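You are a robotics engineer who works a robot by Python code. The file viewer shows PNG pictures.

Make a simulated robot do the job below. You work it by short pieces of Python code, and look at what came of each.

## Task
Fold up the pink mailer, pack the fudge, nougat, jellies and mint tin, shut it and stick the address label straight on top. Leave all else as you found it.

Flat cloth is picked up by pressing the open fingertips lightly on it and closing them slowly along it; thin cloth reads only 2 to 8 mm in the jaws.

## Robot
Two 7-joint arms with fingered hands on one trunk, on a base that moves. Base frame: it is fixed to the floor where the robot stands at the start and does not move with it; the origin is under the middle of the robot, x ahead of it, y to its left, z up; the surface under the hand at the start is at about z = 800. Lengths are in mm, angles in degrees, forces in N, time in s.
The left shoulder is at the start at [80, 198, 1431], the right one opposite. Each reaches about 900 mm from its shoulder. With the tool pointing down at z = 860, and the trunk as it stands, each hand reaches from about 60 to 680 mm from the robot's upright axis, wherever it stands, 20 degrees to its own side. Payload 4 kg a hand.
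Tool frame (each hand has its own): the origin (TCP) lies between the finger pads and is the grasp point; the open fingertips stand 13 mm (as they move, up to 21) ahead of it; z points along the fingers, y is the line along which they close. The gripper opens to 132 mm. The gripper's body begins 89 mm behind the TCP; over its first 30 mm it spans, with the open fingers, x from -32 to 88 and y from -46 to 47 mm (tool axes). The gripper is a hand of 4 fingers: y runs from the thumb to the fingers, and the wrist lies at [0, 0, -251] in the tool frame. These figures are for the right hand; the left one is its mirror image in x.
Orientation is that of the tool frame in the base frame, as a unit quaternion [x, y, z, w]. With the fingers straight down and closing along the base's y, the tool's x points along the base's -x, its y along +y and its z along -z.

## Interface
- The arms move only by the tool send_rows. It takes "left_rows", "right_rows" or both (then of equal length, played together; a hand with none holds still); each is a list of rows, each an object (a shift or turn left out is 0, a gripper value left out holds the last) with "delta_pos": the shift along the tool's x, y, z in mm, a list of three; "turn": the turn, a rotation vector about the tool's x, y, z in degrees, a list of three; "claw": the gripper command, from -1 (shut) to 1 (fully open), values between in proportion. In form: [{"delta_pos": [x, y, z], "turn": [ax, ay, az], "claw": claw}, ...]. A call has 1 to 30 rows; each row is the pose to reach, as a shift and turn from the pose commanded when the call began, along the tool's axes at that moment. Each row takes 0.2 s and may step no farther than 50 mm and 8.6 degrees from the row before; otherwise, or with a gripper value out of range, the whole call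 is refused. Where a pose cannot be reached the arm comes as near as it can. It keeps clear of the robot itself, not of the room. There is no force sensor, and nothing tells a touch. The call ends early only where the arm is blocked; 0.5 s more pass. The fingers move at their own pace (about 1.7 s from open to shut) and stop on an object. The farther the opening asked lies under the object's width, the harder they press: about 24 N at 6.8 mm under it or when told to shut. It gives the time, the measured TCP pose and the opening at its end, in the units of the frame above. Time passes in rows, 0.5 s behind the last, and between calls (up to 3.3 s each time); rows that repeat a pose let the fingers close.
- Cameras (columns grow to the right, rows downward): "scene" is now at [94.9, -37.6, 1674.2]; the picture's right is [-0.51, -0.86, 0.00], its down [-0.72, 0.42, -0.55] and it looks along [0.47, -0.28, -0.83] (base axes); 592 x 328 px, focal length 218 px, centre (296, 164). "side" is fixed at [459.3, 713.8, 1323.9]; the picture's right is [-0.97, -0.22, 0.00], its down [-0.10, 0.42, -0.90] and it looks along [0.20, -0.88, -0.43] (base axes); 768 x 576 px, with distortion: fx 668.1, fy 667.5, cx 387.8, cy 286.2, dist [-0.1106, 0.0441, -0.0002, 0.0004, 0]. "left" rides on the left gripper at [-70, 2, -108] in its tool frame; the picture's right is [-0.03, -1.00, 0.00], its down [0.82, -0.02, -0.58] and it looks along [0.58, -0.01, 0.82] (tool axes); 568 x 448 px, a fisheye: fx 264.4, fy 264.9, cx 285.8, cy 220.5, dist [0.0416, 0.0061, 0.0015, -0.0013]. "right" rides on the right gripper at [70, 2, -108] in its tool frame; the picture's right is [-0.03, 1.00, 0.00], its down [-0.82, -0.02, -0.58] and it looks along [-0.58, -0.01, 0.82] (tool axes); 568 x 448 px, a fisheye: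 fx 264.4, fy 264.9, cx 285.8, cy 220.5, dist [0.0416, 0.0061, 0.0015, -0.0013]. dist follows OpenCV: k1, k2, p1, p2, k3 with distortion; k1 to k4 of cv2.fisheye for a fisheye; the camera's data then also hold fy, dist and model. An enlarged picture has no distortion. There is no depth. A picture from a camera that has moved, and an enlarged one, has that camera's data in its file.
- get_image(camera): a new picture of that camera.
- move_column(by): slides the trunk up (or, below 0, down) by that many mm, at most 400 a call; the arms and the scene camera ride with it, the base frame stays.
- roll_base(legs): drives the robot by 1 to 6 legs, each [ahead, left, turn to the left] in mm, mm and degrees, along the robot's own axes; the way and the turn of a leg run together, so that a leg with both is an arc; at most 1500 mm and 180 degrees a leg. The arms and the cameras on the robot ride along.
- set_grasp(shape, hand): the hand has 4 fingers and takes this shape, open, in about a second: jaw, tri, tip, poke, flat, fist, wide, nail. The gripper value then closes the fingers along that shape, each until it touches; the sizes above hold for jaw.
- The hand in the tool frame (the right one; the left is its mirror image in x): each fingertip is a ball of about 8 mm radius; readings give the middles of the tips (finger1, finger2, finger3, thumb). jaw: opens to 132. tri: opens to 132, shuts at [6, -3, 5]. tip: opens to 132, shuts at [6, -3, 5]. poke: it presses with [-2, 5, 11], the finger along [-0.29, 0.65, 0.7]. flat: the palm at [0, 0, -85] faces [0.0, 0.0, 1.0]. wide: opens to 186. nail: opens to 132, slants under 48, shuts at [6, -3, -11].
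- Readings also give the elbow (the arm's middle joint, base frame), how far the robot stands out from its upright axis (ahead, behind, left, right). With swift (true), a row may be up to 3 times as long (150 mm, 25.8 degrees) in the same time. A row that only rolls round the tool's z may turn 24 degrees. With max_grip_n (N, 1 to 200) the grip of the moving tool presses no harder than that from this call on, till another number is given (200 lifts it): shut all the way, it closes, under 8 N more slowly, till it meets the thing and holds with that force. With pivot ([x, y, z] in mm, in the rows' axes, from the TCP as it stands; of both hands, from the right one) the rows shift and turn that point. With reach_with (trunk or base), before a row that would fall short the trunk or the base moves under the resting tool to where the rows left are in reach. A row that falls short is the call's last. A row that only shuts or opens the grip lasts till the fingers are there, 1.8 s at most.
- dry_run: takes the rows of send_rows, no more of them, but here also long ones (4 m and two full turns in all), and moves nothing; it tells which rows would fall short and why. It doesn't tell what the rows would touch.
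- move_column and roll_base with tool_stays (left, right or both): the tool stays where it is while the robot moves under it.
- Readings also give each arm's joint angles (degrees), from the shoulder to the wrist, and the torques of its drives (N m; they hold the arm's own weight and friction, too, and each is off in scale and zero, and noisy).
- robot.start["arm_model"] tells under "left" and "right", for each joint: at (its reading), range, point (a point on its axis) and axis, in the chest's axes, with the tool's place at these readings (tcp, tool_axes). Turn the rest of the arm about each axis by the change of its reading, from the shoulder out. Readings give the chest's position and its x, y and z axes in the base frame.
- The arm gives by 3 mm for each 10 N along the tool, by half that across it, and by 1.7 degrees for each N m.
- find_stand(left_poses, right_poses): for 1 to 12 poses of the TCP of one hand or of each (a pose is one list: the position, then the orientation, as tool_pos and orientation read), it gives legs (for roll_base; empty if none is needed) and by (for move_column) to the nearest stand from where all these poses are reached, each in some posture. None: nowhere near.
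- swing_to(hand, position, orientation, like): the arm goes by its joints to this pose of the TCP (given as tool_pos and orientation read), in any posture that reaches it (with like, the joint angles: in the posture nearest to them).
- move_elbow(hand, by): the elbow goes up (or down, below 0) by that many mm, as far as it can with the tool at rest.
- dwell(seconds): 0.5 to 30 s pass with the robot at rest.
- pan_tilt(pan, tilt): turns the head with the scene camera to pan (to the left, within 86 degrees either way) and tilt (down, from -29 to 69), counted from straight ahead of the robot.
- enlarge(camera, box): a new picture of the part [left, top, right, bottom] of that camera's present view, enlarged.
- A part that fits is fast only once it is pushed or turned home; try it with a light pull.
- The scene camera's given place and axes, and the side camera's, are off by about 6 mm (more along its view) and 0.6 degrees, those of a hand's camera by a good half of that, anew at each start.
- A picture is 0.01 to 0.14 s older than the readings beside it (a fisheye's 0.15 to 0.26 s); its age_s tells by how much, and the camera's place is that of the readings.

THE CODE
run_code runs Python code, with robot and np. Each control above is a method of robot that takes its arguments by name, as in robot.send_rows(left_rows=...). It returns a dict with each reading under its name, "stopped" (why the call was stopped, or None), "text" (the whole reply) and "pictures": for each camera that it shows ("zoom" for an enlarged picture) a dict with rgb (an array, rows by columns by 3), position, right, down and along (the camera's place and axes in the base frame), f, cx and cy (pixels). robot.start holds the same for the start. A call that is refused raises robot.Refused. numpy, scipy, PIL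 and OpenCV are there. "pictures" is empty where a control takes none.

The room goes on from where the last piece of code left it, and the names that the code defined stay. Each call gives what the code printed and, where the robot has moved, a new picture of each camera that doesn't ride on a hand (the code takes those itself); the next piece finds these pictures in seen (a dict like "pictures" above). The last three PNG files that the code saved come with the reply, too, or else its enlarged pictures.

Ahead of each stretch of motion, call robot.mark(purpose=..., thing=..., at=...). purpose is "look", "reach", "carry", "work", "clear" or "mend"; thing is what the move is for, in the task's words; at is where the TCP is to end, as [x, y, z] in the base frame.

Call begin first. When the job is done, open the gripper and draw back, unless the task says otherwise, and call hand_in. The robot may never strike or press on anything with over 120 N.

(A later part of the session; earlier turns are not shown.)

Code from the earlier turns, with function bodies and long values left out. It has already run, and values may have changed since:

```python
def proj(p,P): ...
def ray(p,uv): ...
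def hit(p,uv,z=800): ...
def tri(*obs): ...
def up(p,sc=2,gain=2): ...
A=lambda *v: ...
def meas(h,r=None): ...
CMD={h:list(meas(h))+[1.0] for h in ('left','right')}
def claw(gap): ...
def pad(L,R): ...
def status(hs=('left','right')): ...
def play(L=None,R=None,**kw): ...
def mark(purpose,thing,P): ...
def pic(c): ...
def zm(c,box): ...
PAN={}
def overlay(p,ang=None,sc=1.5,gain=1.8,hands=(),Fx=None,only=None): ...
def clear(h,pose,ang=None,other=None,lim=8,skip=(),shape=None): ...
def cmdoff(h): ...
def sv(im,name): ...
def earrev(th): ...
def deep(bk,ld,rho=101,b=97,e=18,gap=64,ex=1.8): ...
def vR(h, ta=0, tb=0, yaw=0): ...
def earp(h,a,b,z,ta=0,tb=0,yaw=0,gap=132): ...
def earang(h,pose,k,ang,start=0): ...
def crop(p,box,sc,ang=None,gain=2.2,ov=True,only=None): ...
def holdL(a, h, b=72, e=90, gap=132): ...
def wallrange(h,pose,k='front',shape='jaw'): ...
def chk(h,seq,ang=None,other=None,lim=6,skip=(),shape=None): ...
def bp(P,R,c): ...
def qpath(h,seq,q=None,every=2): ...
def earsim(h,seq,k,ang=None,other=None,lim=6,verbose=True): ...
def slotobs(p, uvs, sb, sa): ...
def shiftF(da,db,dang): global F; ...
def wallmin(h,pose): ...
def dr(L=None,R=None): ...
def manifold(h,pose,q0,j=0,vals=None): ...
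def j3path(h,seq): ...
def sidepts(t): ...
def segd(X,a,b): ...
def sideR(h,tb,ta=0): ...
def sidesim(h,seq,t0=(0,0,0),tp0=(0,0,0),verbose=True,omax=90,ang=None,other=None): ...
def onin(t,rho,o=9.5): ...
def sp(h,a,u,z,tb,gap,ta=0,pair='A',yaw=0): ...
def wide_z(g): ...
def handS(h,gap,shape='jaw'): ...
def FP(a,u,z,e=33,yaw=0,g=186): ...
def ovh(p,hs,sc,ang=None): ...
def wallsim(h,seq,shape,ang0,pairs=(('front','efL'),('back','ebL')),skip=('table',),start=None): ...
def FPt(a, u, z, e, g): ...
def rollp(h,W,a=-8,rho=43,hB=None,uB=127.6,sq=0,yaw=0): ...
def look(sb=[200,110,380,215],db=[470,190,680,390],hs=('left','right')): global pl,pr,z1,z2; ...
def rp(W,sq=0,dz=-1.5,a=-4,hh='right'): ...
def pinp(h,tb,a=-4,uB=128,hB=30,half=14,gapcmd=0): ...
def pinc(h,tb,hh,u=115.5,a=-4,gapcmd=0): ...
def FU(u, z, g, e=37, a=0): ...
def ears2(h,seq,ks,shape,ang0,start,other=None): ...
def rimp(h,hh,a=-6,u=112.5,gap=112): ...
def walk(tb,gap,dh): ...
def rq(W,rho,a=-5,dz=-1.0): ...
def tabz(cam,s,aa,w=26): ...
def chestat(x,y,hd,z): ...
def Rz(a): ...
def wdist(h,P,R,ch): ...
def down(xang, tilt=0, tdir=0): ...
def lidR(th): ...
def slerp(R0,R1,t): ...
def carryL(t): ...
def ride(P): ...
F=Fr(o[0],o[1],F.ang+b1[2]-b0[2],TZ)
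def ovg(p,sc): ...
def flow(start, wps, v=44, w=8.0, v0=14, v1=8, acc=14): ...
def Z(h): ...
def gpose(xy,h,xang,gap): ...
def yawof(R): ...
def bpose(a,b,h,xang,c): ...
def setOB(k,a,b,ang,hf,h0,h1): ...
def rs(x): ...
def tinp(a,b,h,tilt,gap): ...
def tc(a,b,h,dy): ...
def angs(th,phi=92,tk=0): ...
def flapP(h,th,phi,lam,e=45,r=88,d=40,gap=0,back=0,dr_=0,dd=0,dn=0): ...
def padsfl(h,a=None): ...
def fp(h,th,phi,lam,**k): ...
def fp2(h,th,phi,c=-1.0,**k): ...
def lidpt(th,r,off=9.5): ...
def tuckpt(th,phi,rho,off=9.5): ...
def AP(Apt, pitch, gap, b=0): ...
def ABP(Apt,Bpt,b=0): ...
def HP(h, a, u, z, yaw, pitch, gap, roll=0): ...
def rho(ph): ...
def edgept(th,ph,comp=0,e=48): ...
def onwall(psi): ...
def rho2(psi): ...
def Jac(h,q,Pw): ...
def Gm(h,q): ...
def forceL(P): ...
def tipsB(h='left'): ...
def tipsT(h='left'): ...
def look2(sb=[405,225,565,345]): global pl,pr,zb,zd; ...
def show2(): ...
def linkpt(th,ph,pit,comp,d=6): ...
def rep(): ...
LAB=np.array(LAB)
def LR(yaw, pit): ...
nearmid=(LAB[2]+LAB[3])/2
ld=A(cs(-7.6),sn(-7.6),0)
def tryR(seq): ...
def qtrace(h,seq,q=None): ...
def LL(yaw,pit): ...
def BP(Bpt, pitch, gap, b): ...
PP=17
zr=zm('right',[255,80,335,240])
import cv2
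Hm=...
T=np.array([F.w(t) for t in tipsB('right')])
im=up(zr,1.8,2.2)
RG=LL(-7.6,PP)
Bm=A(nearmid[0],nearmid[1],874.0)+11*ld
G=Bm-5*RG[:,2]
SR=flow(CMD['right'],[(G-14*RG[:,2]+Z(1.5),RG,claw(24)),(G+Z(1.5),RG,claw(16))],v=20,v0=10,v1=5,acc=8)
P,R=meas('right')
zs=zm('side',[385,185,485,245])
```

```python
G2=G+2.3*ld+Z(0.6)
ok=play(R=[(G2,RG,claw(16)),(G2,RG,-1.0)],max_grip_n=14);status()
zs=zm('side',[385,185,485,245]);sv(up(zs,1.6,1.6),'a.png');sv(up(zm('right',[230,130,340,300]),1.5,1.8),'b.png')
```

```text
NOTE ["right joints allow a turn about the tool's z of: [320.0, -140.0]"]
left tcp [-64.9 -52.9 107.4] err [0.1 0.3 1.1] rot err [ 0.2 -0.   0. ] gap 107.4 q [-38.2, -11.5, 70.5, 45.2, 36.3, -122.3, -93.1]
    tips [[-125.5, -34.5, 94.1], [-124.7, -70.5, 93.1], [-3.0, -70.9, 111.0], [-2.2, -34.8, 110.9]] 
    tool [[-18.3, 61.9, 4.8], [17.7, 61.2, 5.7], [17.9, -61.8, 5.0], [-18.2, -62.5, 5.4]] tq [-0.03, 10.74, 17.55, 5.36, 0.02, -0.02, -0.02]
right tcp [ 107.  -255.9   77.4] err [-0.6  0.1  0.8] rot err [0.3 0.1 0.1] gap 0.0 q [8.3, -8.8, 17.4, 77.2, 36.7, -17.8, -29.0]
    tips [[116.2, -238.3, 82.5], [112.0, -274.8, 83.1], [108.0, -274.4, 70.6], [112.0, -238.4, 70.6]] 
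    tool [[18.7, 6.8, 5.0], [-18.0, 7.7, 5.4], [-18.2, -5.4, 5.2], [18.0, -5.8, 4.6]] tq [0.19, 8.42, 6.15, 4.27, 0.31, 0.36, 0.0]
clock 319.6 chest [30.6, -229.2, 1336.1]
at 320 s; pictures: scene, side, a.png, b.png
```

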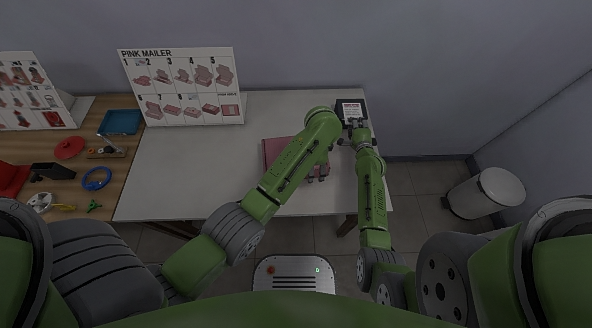

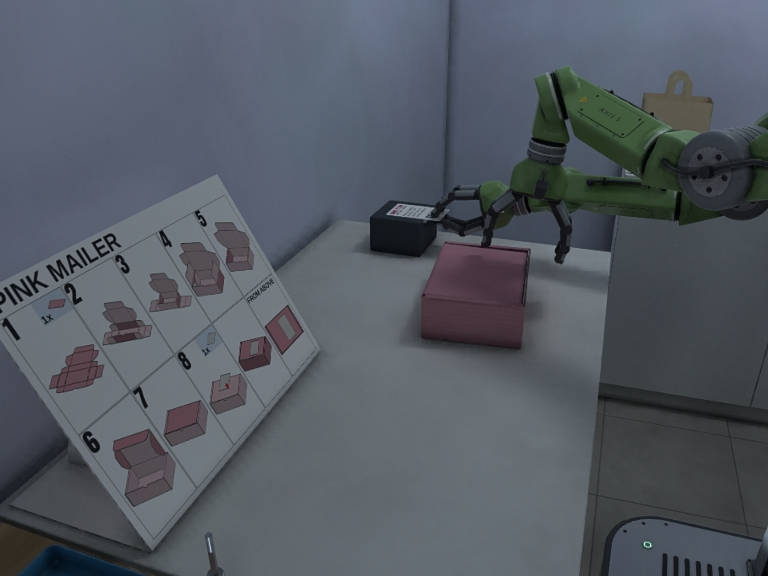

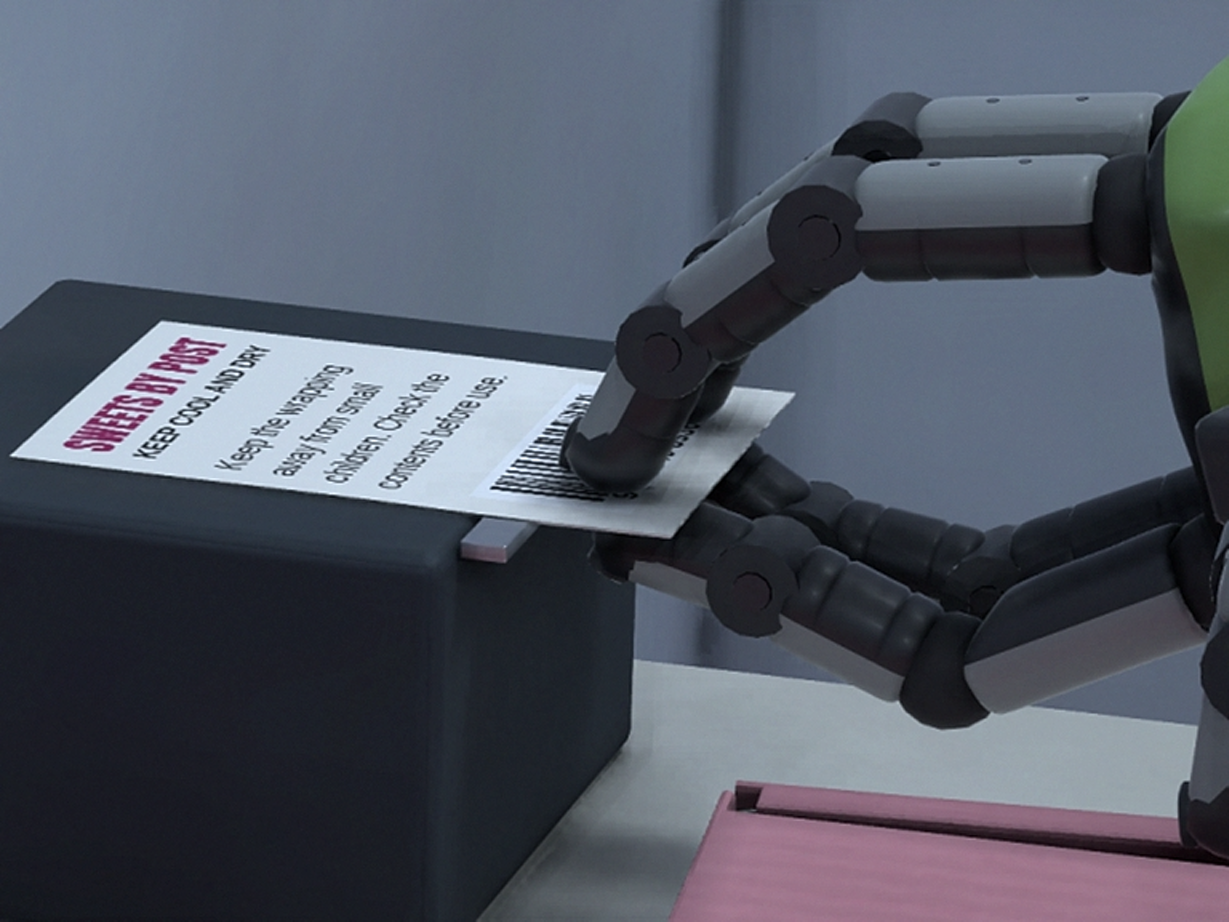

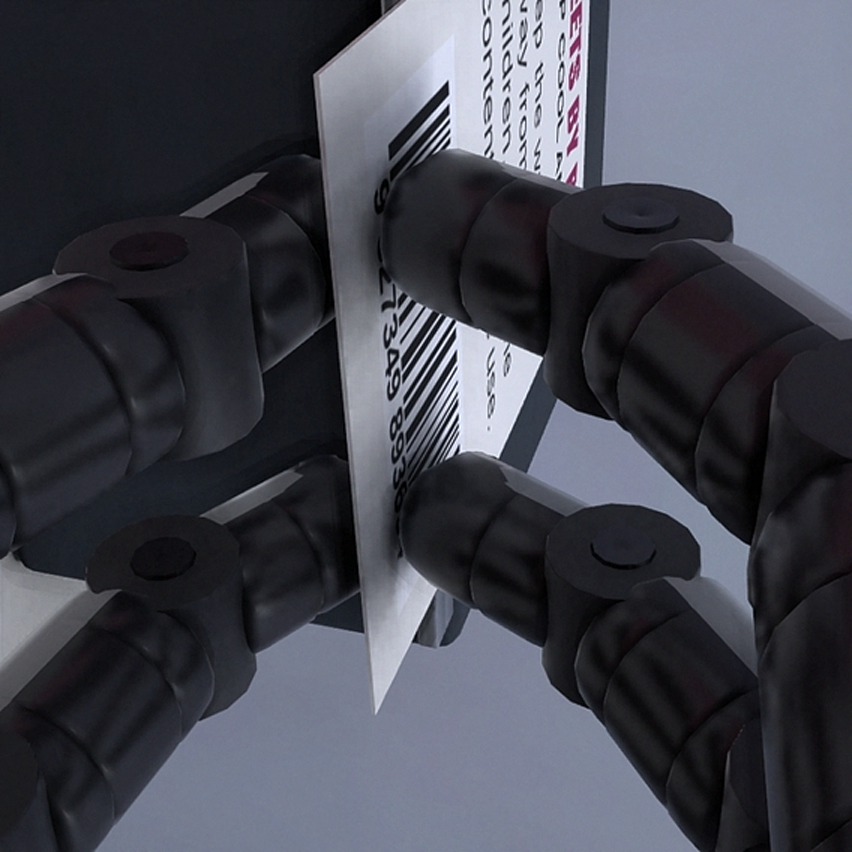

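```python
SR=[(G2+ld*(101-np.sqrt(101**2-z**2))+Z(z),RG,-1.0) for z in (4,11,20,30)]+[(G2+ld*3+Z(41),RG,-1.0),(G2-ld*3+Z(50),RG,-1.0)]
mark('carry','address label (peel off the dispenser)',SR[-1][0])
ok=play(R=SR);status()
zs=zm('side',[365,165,485,255]);sv(up(zs,1.7,1.6),'a.png');pr=pic('right');sv(up(pr,2,1.6),'b.png')
```

```text
NOTE ["right joints allow a turn about the tool's z of: [290.0, -160.0]"]
left tcp [-65.  -52.9 107.5] err [-0.   0.3  1.2] rot err [ 0.2 -0.   0. ] gap 107.4 q [-38.2, -11.5, 70.5, 45.2, 36.3, -122.3, -93.1]
    tips [[-125.6, -34.5, 94.2], [-124.8, -70.5, 93.2], [-3.1, -70.9, 111.1], [-2.3, -34.8, 111.0]] 
    tool [[-18.3, 61.9, 4.8], [17.7, 61.2, 5.7], [17.9, -61.8, 5.0], [-18.2, -62.5, 5.4]] tq [0.43, 10.75, 17.36, 5.32, 0.03, -0.02, 0.0]
right tcp [ 103.5 -257.2  126.2] err [-1.1 -1.6 -0.4] rot err [0.5 0.2 0.1] gap 0.0 q [8.5, -14.3, 25.6, 82.7, 28.5, -26.5, -15.8]
    tips [[111.0, -240.0, 131.2], [106.8, -277.3, 130.5], [103.7, -275.2, 121.1], [108.3, -239.4, 120.6]] 
    tool [[18.1, 6.2, 3.5], [-19.4, 6.0, 4.3], [-17.8, -4.0, 3.9], [18.3, -4.8, 4.0]] tq [-0.15, 9.87, 7.9, 4.98, 0.21, 0.79, 0.13]
clock 321.4 chest [30.3, -229.2, 1336.1]
at 321 s; pictures: scene, side, a.png, b.png
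```

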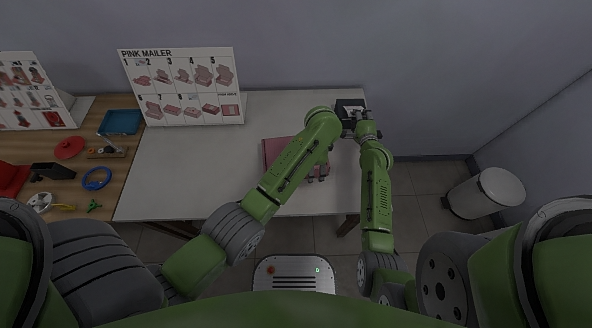

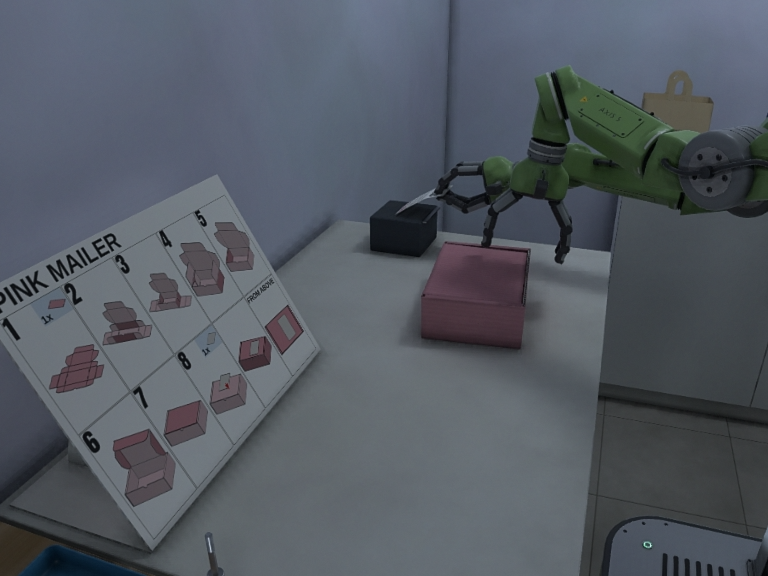

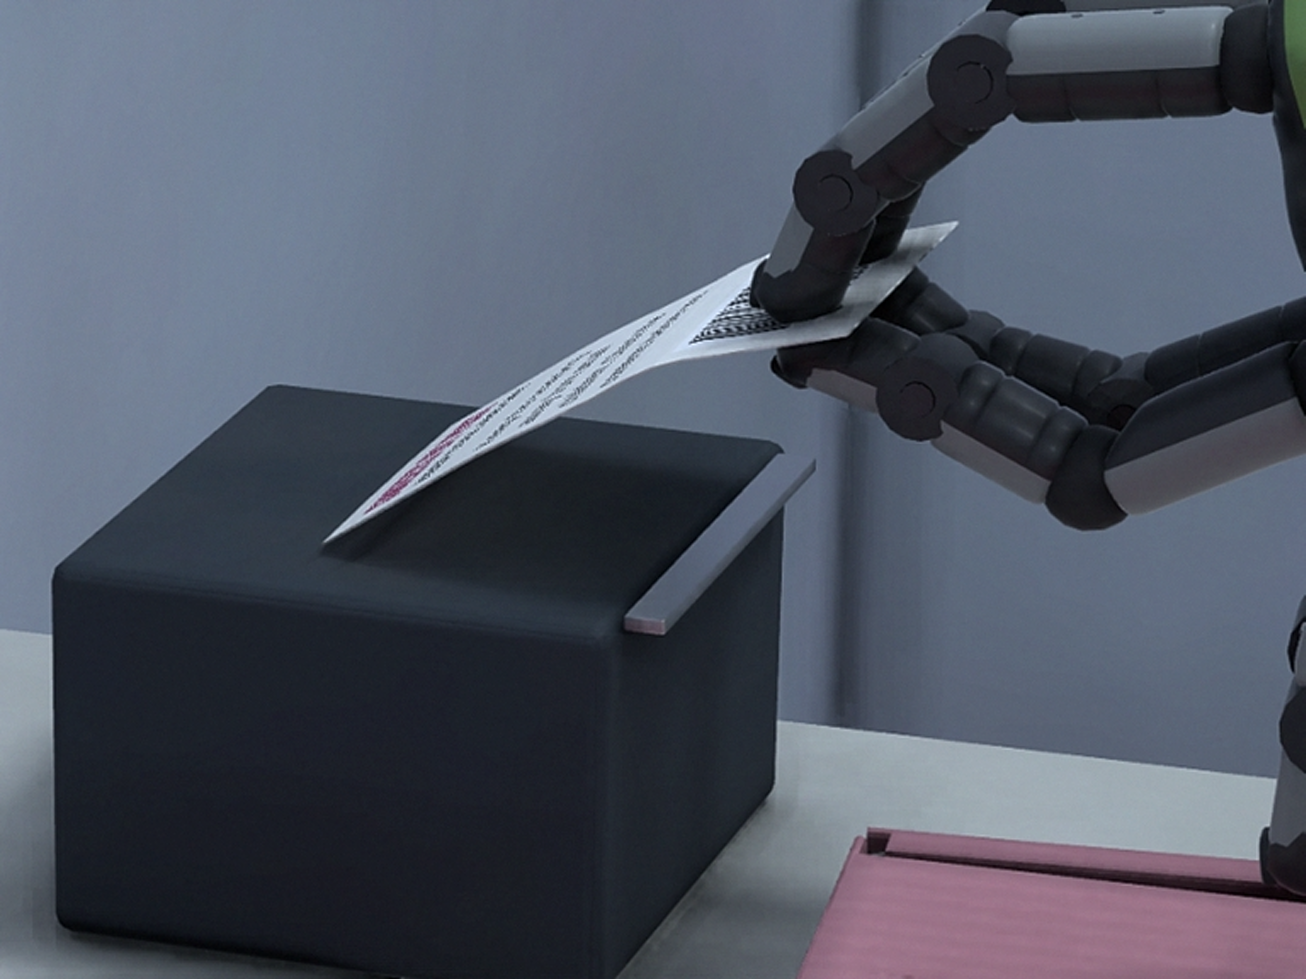

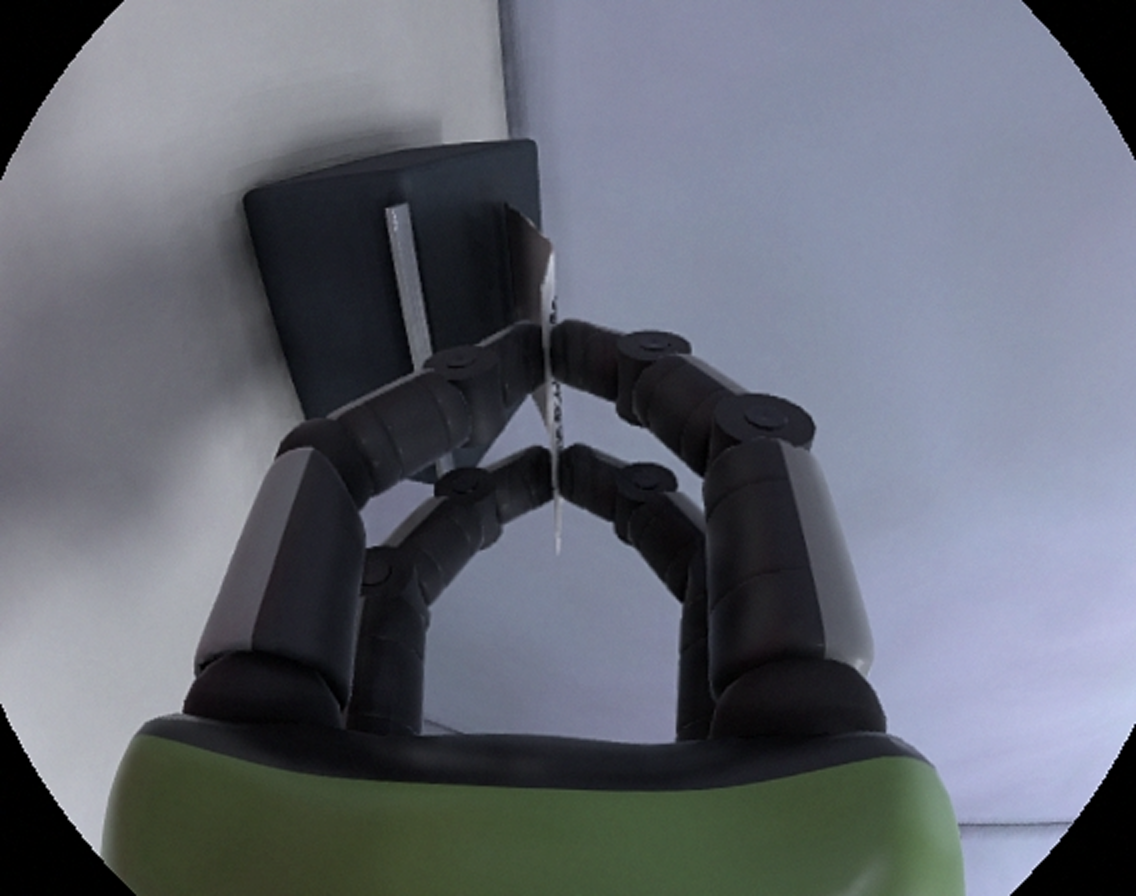

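```python
zr=zm('right',[230,85,320,290]);sv(up(zr,1.8,2.0),'a.png')
zc=zm('scene',[325,92,385,130]);sv(up(zc,1.8,1.8),'b.png')
P,R=meas('right')
X,e=tri((zs,A(324,544)/1.7),(pr,A(506,203)/2));print('far-left',X.round(1),np.round(e,1),'tool',(R.T@(X-P)).round(1))
X,e=tri((zs,A(958,222)/1.7),(pr,A(558,556)/2));print('near-right',X.round(1),np.round(e,1),'tool',(R.T@(X-P)).round(1))
# side camera only: points lie 38 mm either side of the pinch's middle
def onx(p,uv,x):
    d=R.T@ray(p,uv);o=R.T@(p['position']-P);return o+d*(x-o[0])/d[0]
for nm,uv,x in [('far-left',(324,544),38),('h2-left',(487,452),38),('h1-left',(655,366),38),('near-left',(845,336),38),('near-right',(958,222),-38),('far-right',(470,413),-38)]:
    print(nm,onx(zs,A(*uv)/1.7,x).round(1))
def lidh(a): return 72.4+1.5-(79.2-a)*np.tan(np.radians(1.9))
def RP(a,h,pit,b=-20.5,yaw=0,c=-1.0): # middle of the pinch
    R=F.R@LL(yaw,pit);return F.w(A(a,b,h))-4.5*R[:,2],R,c
k=[RP(-30,135,17),RP(-30,121,17),RP(-36,108,22),RP(-37,97,28),RP(-62,102,28),RP(-75,125,30,b=-50)]
s=flow(CMD['right'],[RP(45,150,17,b=-215,yaw=-6),RP(-20,146,17,b=-80,yaw=-1)]+k)
Lh=AP(A(48,0,135),10,108,-20.5)
sl=flow(CMD['left'],[AP(A(-80,0,125),9,108,-45),Lh]);qpath('left',sl)
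Q,w=qtrace('right',s);print(Q[-6:].round(),w);print(dr(sl,s))
```

```text
far-left [ 736.6 -532.1  877.6] [0.8 0.8] tool [ 39.7 -19.5 100.4]
near-right [ 627.8 -593.4  928.9] [0.5 0.5] tool [-34.9   0.5 -10.3]
far-left [ 38.  -20.6 101.2]
h2-left [38.  -9.4 64.3]
h1-left [38.   0.4 27.8]
near-left [38. -1. -9.]
near-right [-38.   -0.6  -9.1]
far-right [-38.  -18.5  97.6]
left q min [ -37.   -9.   49.   30.   33. -124. -112.] max [ -23.   24.   70.   44.   37. -115.  -94.] end [ -23.   24.   49.   30.   33. -115. -112.] worst 0.0
[[-34. -35.  21. 109. -39. -40.  62.]
 [-39. -31.  18. 106. -46. -43.  72.]
 [-38. -33.  22. 105. -31. -49.  63.]
 [-41. -36.  23. 109. -28. -54.  64.]
 [-38. -41.  25. 114. -22. -55.  58.]
 [-35. -42.  26. 115. -18. -55.  53.]] 0.000484299656900542
every row is in reach
at 321 s; pictures: scene, side, a.png, b.png
```

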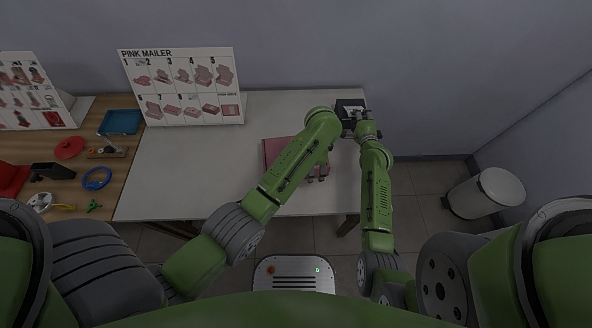

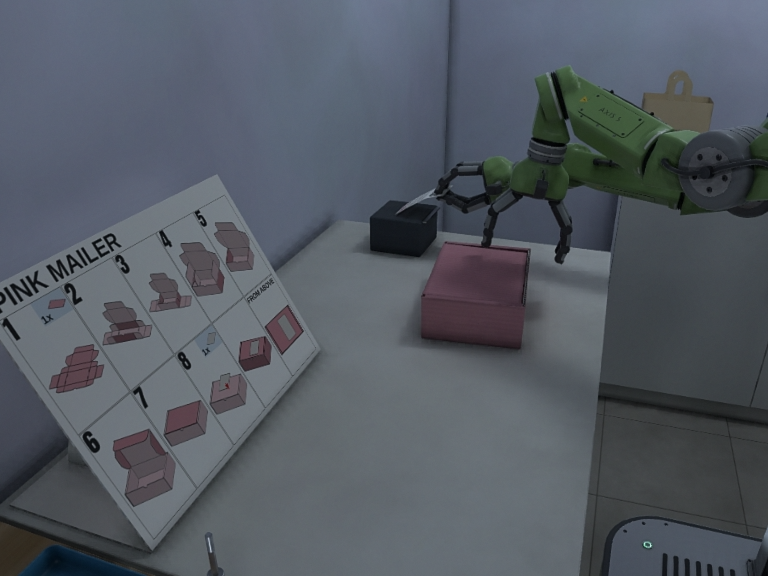

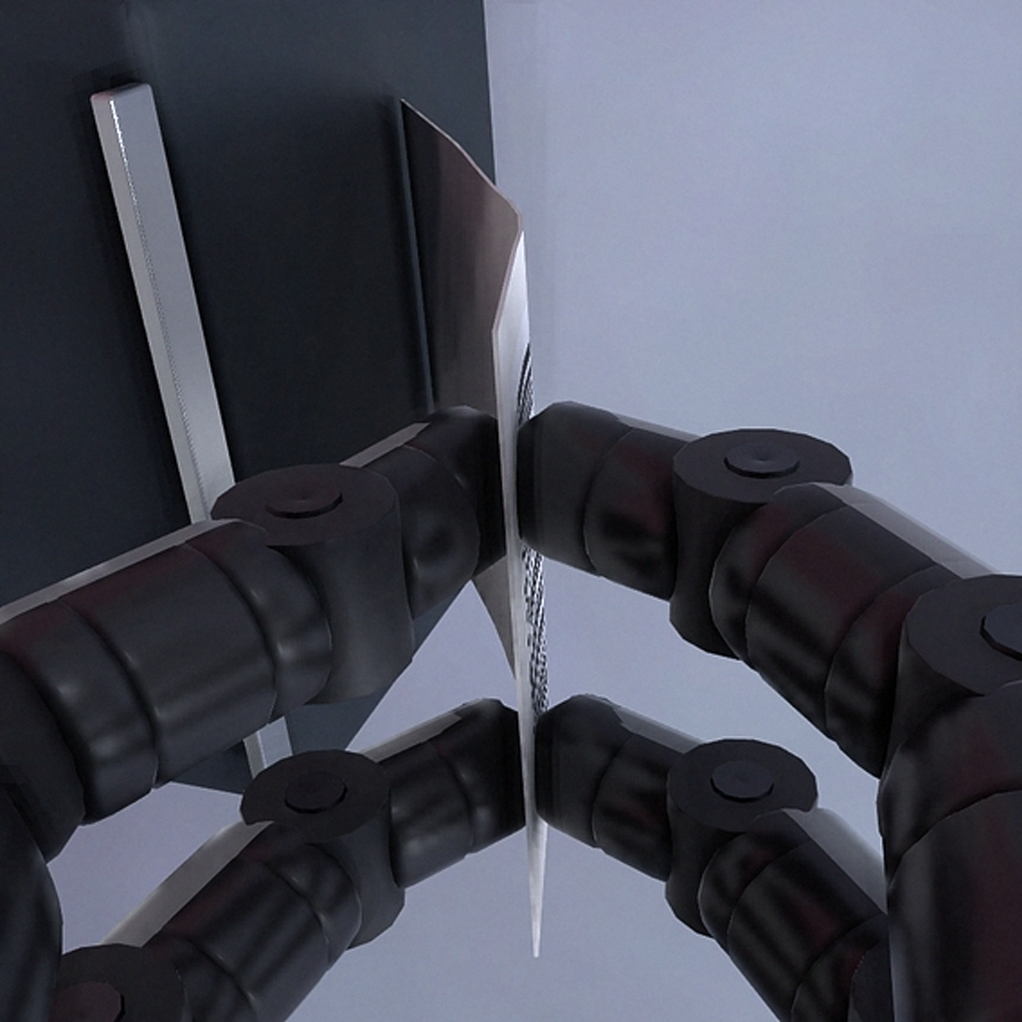

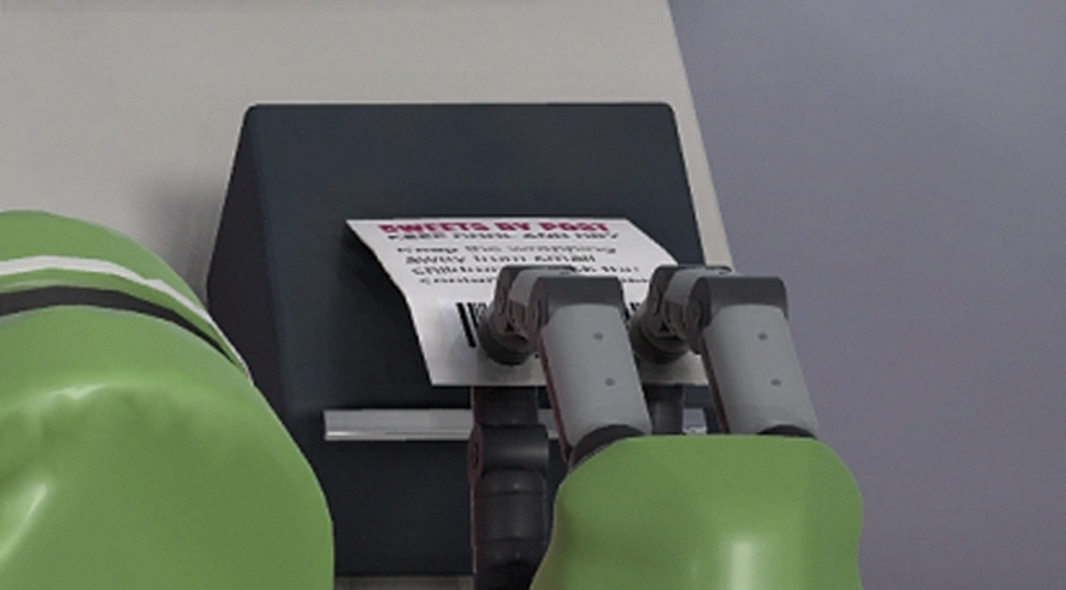

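```python
SR=flow(CMD['right'],[RP(60,146,17,b=-225,yaw=-6.5),RP(-8,148,17,b=-120,yaw=-2.5),RP(-26,141,17,b=-40,yaw=-0.3),RP(-27.4,130,17)],v=32,v0=8,v1=4,acc=6)
Lh=AP(A(46,0,128),10,108,-20.5)
SL=flow(CMD['left'],[AP(A(-85,0,122),9,108,-46),AP(A(-10,0,136),9.5,108,-30),Lh],v=32,v0=14,v1=8)
print(len(SR),len(SL));Lp,Rp=pad(SL,SR)
chk('right',Rp,other=Lp,lim=8,skip=('label',));chk('left',Lp,lim=8,skip=('label',));print(dr(SL,SR))
mark('carry','address label',SR[-1][0])
ok=play(SL,SR);status()
zs=zm('side',[415,190,545,290]);sv(up(zs,1.8,1.6),'a.png');pl=pic('left');pr=pic('right');sv(np.hstack([overlay(pl,sc=1.5,only=['lid']),overlay(pr,sc=1.5,only=['lid'])]),'b.png')
zc=zm('scene',[250,120,350,195]);sv(up(zc,1.9,1.8),'c.png')
```

```text
13 7
every row is in reach
NOTE ["left joints allow a turn about the tool's z of: [60.0, -290.0]", "right joints allow a turn about the tool's z of: [100.0, -270.0]"]
left tcp [106.4 -19.2 142.6] err [ 0.2  1.3 -1.1] rot err [-0.1  0.2 -0.2] gap 107.4 q [-23.1, 22.6, 49.6, 29.8, 32.8, -114.3, -112.2]
    tips [[46.3, -0.7, 127.3], [47.0, -36.7, 126.6], [168.1, -37.4, 148.2], [169.0, -1.3, 147.9]] 
    tool [[-18.3, 61.9, 4.8], [17.7, 61.2, 5.7], [17.9, -61.8, 5.0], [-18.2, -62.5, 5.4]] tq [-0.02, 16.03, 18.48, 5.65, 0.04, -0.04, -0.01]
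right tcp [-32.6 -20.7 131.7] err [-0.9 -0.2  0.4] rot err [-0.  -0.1 -0.2] gap 0.0 q [-39.5, -33.3, 21.2, 105.5, -45.0, -43.6, 71.4]
    tips [[-27.4, -2.6, 136.6], [-26.8, -40.1, 136.2], [-30.5, -38.4, 125.9], [-30.1, -2.4, 125.9]] 
    tool [[18.1, 6.2, 3.5], [-19.4, 6.0, 4.3], [-17.7, -5.0, 3.7], [18.3, -4.8, 4.0]] tq [0.6, 3.14, 5.96, 4.84, -0.57, 0.32, 0.02]
clock 324.4 chest [32.7, -228.8, 1335.6]
at 324 s; pictures: scene, side, a.png, b.png, c.png
```

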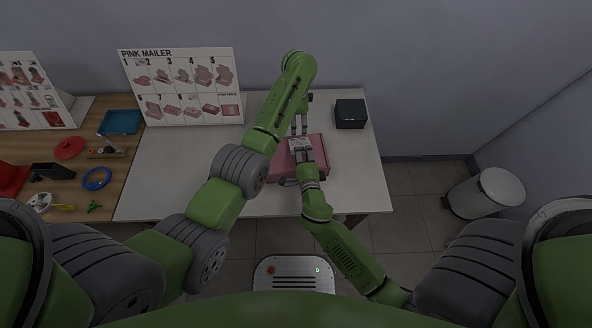

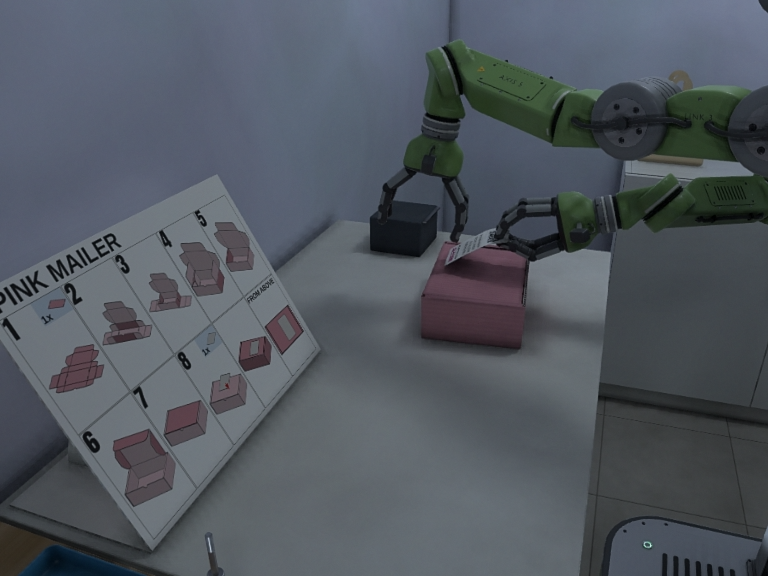

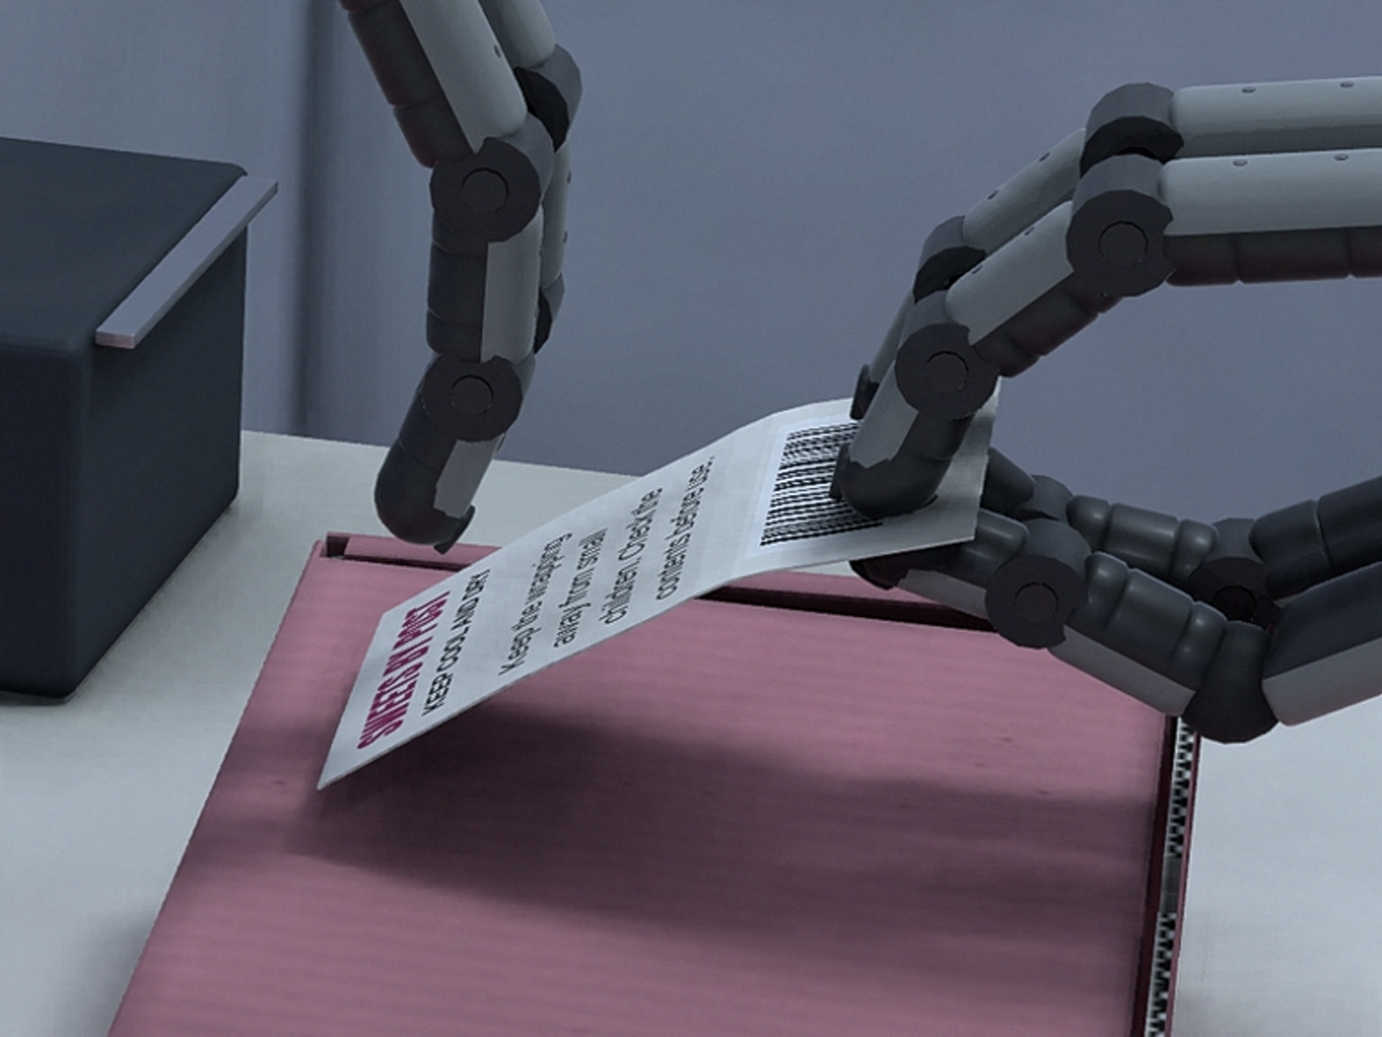

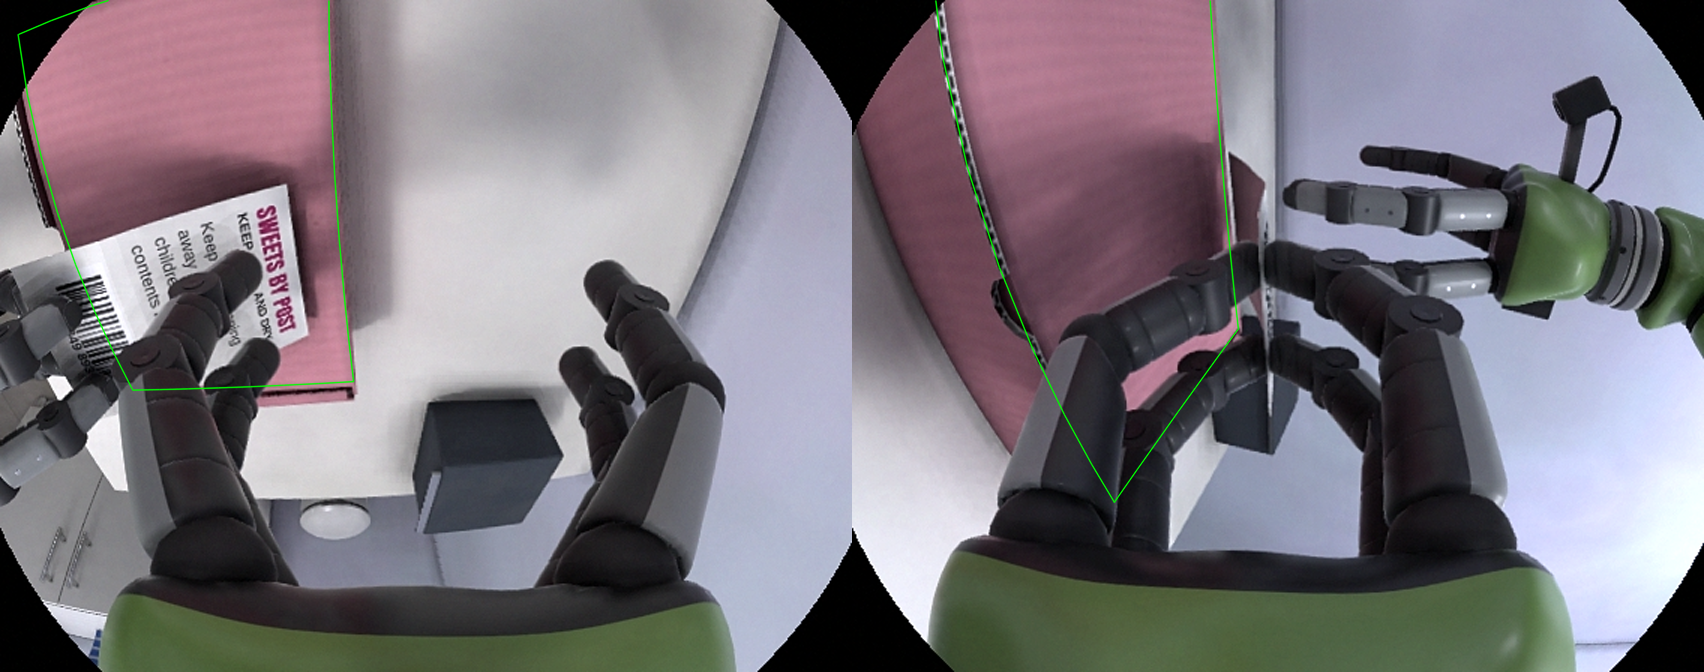

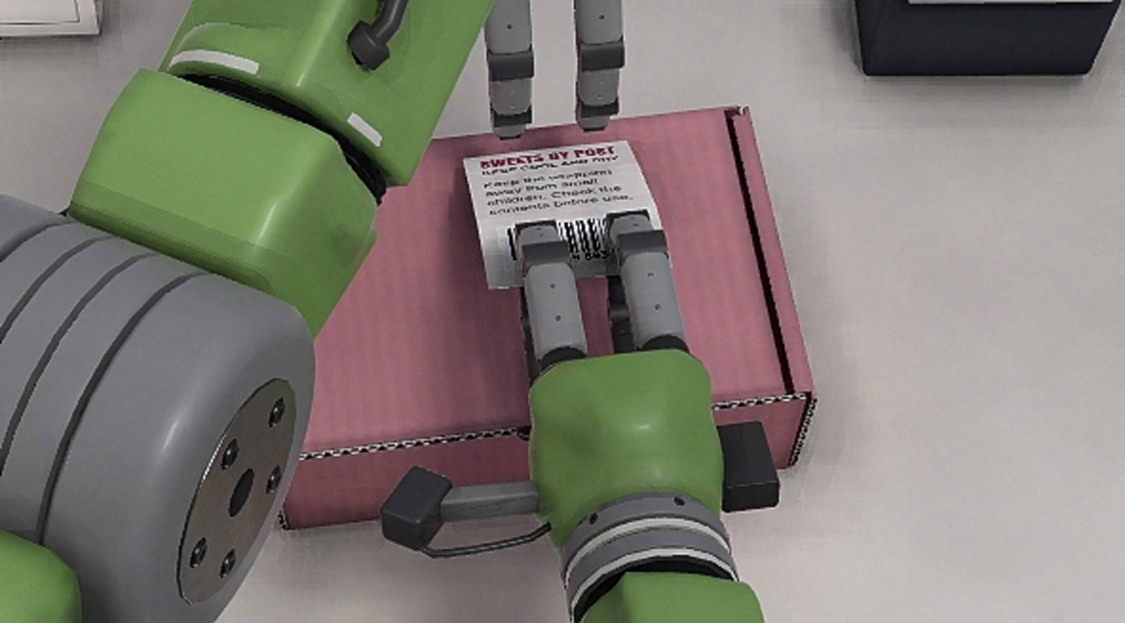

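```python
import inspect
status()
zs=zm('side',[405,205,565,325]);zc=zm('scene',[250,120,350,195]);pl=pic('left');pr=pic('right')
sv(overlay(zs,sc=1.5,gain=1.5,only=['lid']),'a.png');sv(overlay(zc,sc=1.9,gain=1.3,only=['lid']),'b.png')
sv(np.hstack([overlay(pl,sc=1.5,gain=1.5,only=['lid']),overlay(pr,sc=1.5,gain=1.5,only=['lid'])]),'c.png')
print(list(PAN.keys()));print(zs['rgb'].shape,zc['rgb'].shape)
```

```text
left tcp [106.4 -19.2 142.6] err [ 0.2  1.3 -1.1] rot err [-0.1  0.2 -0.2] gap 107.4 q [-23.1, 22.6, 49.6, 29.8, 32.8, -114.3, -112.2]
    tips [[46.3, -0.7, 127.3], [47.0, -36.7, 126.6], [168.1, -37.4, 148.2], [169.0, -1.3, 147.9]] 
    tool [[-18.3, 61.9, 4.8], [17.7, 61.2, 5.7], [17.9, -61.8, 5.0], [-18.2, -62.5, 5.4]] tq [-0.02, 16.03, 18.48, 5.65, 0.04, -0.04, -0.01]
right tcp [-32.6 -20.7 131.7] err [-0.9 -0.2  0.4] rot err [-0.  -0.1 -0.2] gap 0.0 q [-39.5, -33.3, 21.2, 105.5, -45.0, -43.6, 71.4]
    tips [[-27.4, -2.6, 136.6], [-26.8, -40.1, 136.2], [-30.5, -38.4, 125.9], [-30.1, -2.4, 125.9]] 
    tool [[18.1, 6.2, 3.5], [-19.4, 6.0, 4.3], [-17.7, -5.0, 3.7], [18.3, -4.8, 4.0]] tq [0.6, 3.14, 5.96, 4.84, -0.57, 0.32, 0.02]
clock 324.4 chest [32.7, -228.8, 1335.6]
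['base', 'front', 'back', 'lid', 'tuck', 'efL', 'ebL', 'outL', 'rimL', 'inL', 'flL', 'efR', 'ebR', 'outR', 'rimR', 'inR', 'flR']
(576, 768, 3) (328, 592, 3)
at 324 s; pictures: a.png, b.png, c.png
```

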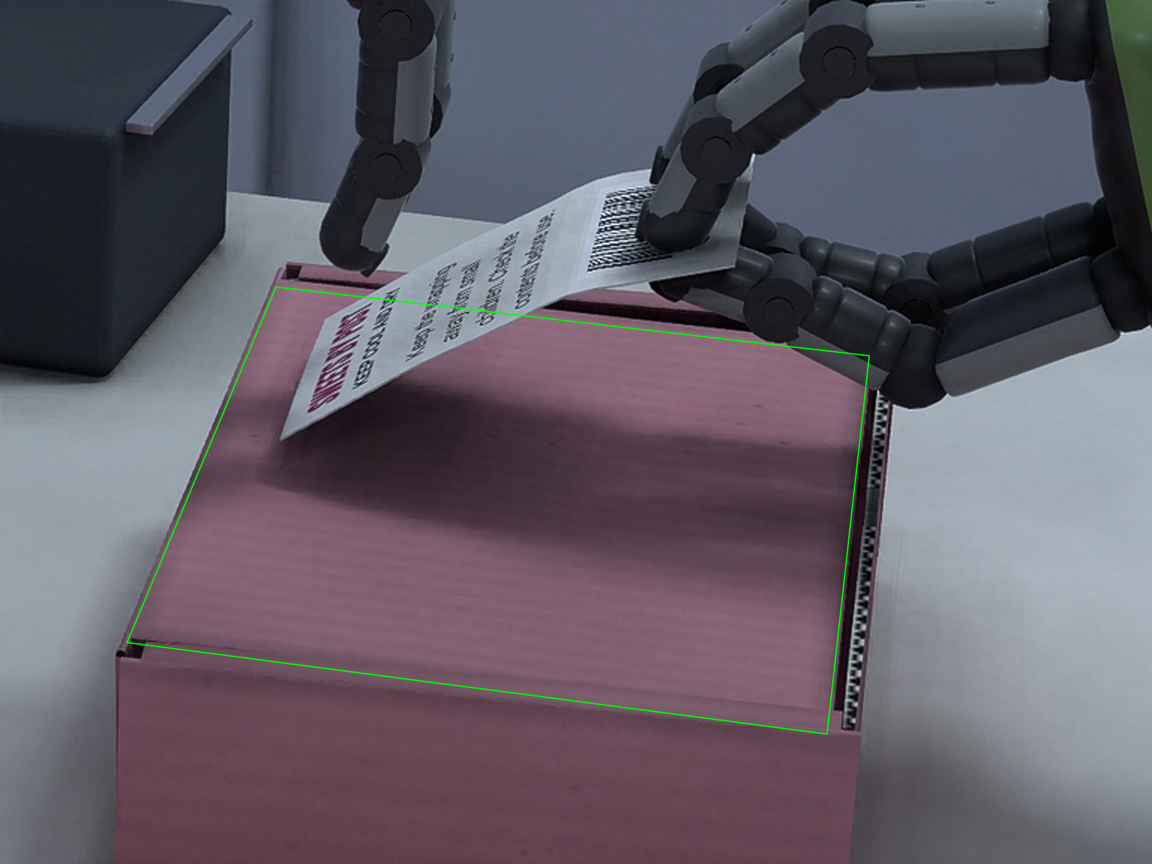

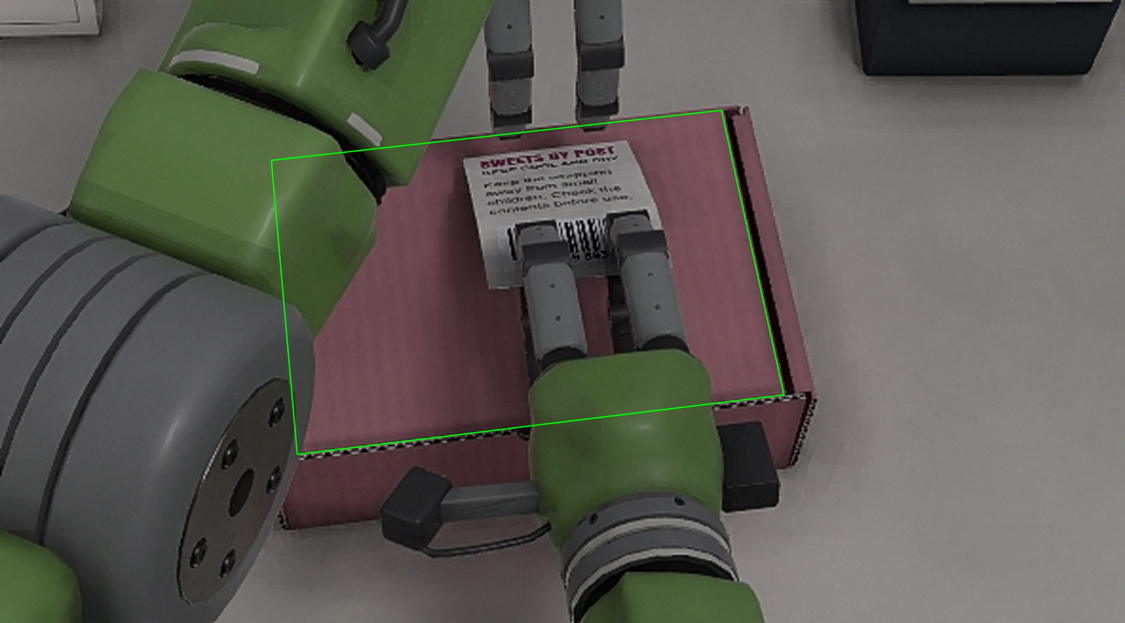

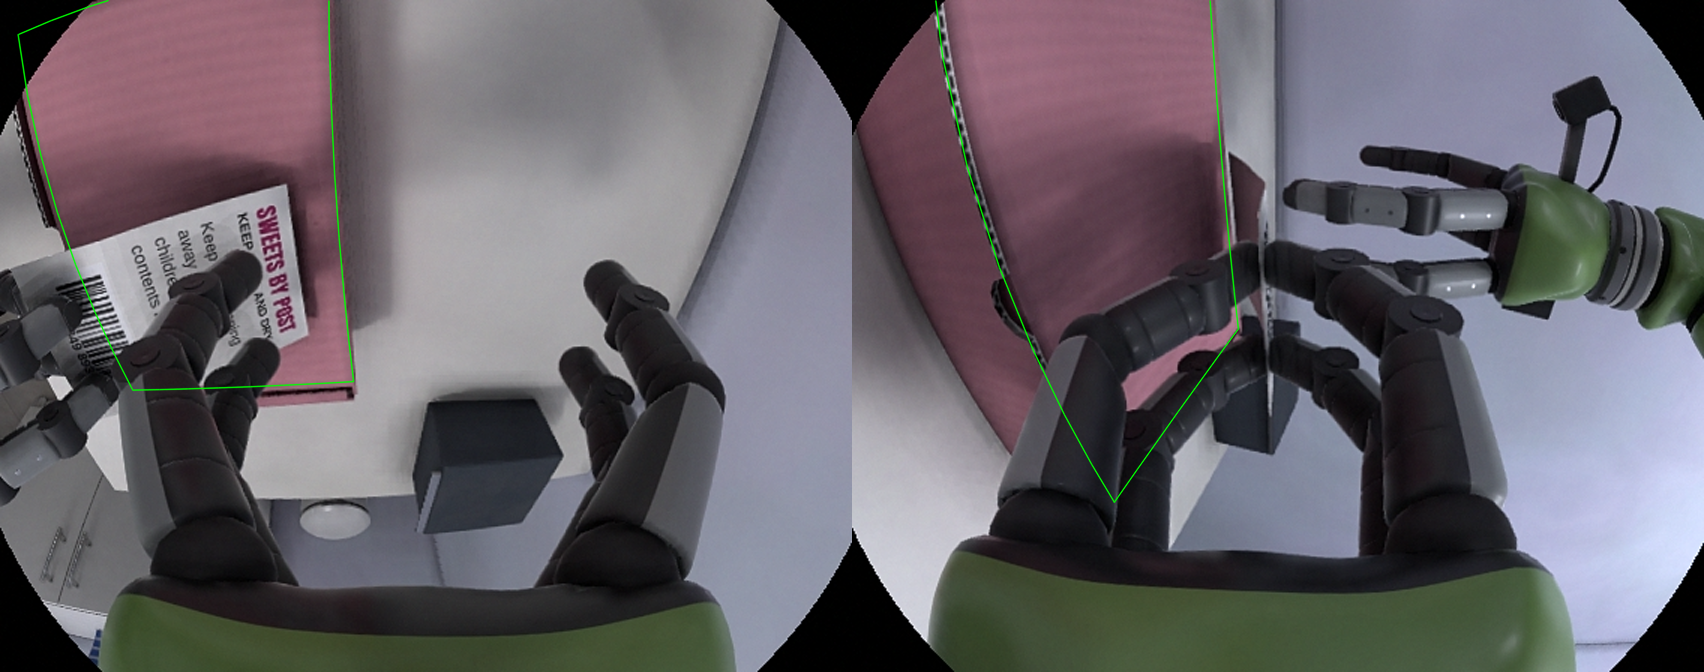

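```python
def T(*obs):
    X,r=tri(*[(p,(np.array(uv)+.5)/s-.5) for p,uv,s in obs]);return F.l(X).round(1),np.round(r,1)
print('far-left',T((zs,(280,439),1.5),(zc,(463,157),1.9),(pl,(287,184),1.5)))
print('far-right',T((zs,(325,318),1.5),(zc,(629,140),1.9),(pl,(308,334),1.5)))
print('near-left',T((zs,(736,269),1.5),(zc,(488,289),1.9)))
for nm,p,uv,s in (('scene FL',zc,(463,157),1.9),('scene FR',zc,(629,140),1.9),('left FL',pl,(287,184),1.5),('left FR',pl,(308,334),1.5)):
    print(nm,F.l(hit(p,(np.array(uv)+.5)/s-.5,F.w(A(0,0,83))[2])).round(1))
for nm,uv in (('lid FR',(724,111)),('lid NR',(786,394)),('box NL',(297,456))):
    print(nm,F.l(hit(zc,(np.array(uv)+.5)/1.9-.5,F.w(A(0,0,72))[2])).round(1))
Lh=CMD['left']
for ps in (RP(-27.4,120.5,17),RP(-35,109,22),RP(-37,97,28),RP(-38,90,33),RP(-39,85,38),RP(-62,102,28,c=claw(8)),RP(-75,125,30,b=-50,c=claw(8))):
    print(F.l(ps[0]).round(),clear('right',ps,None,other=Lh,lim=20,skip=('label',)))
```

```text
far-left (array([60. , 17.4, 83.9]), array([0.7, 1.4, 1.6]))
far-right (array([ 59.9, -58.7,  83.7]), array([0.7, 0.6, 1.1]))
near-left (array([-40.4,  19.1, 135. ]), array([0.3, 0.3]))
scene FL [61.2 18.7 83. ]
scene FR [ 60.3 -58.2  83. ]
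left FL [59.7 15.6 83. ]
left FR [ 59.4 -60.6  83. ]
lid FR [  78.2 -107.2   72. ]
lid NR [ -73.1 -106.    72. ]
box NL [-74.1 106.4  72. ]
[-32. -21. 122.] {'front': (14.4, '-m'), 'lid': (19.1, '-m')}
[-39. -20. 111.] {'front': (9.9, '-m'), 'lid': (13.6, '-m'), 'tuck': (14.7, '-m')}
[-41. -21.  99.] {'front': (2.6, '-m'), 'lid': (6.0, '-m'), 'tuck': (7.4, '-m')}
[-42. -20.  92.] {'front': (-1.0, '-m'), 'lid': (2.2, '-m'), 'tuck': (3.5, '-m')}
[-43. -20.  88.] {'front': (-3.0, '-m'), 'lid': (0.2, '-d'), 'tuck': (1.8, '-m')}
[-66. -21. 104.] {'front': (9.3, '-d'), 'lid': (13.1, '-d'), 'tuck': (14.4, '-d')}
[-79. -50. 127.] {}
at 324 s; pictures: none, as the robot has not moved
```

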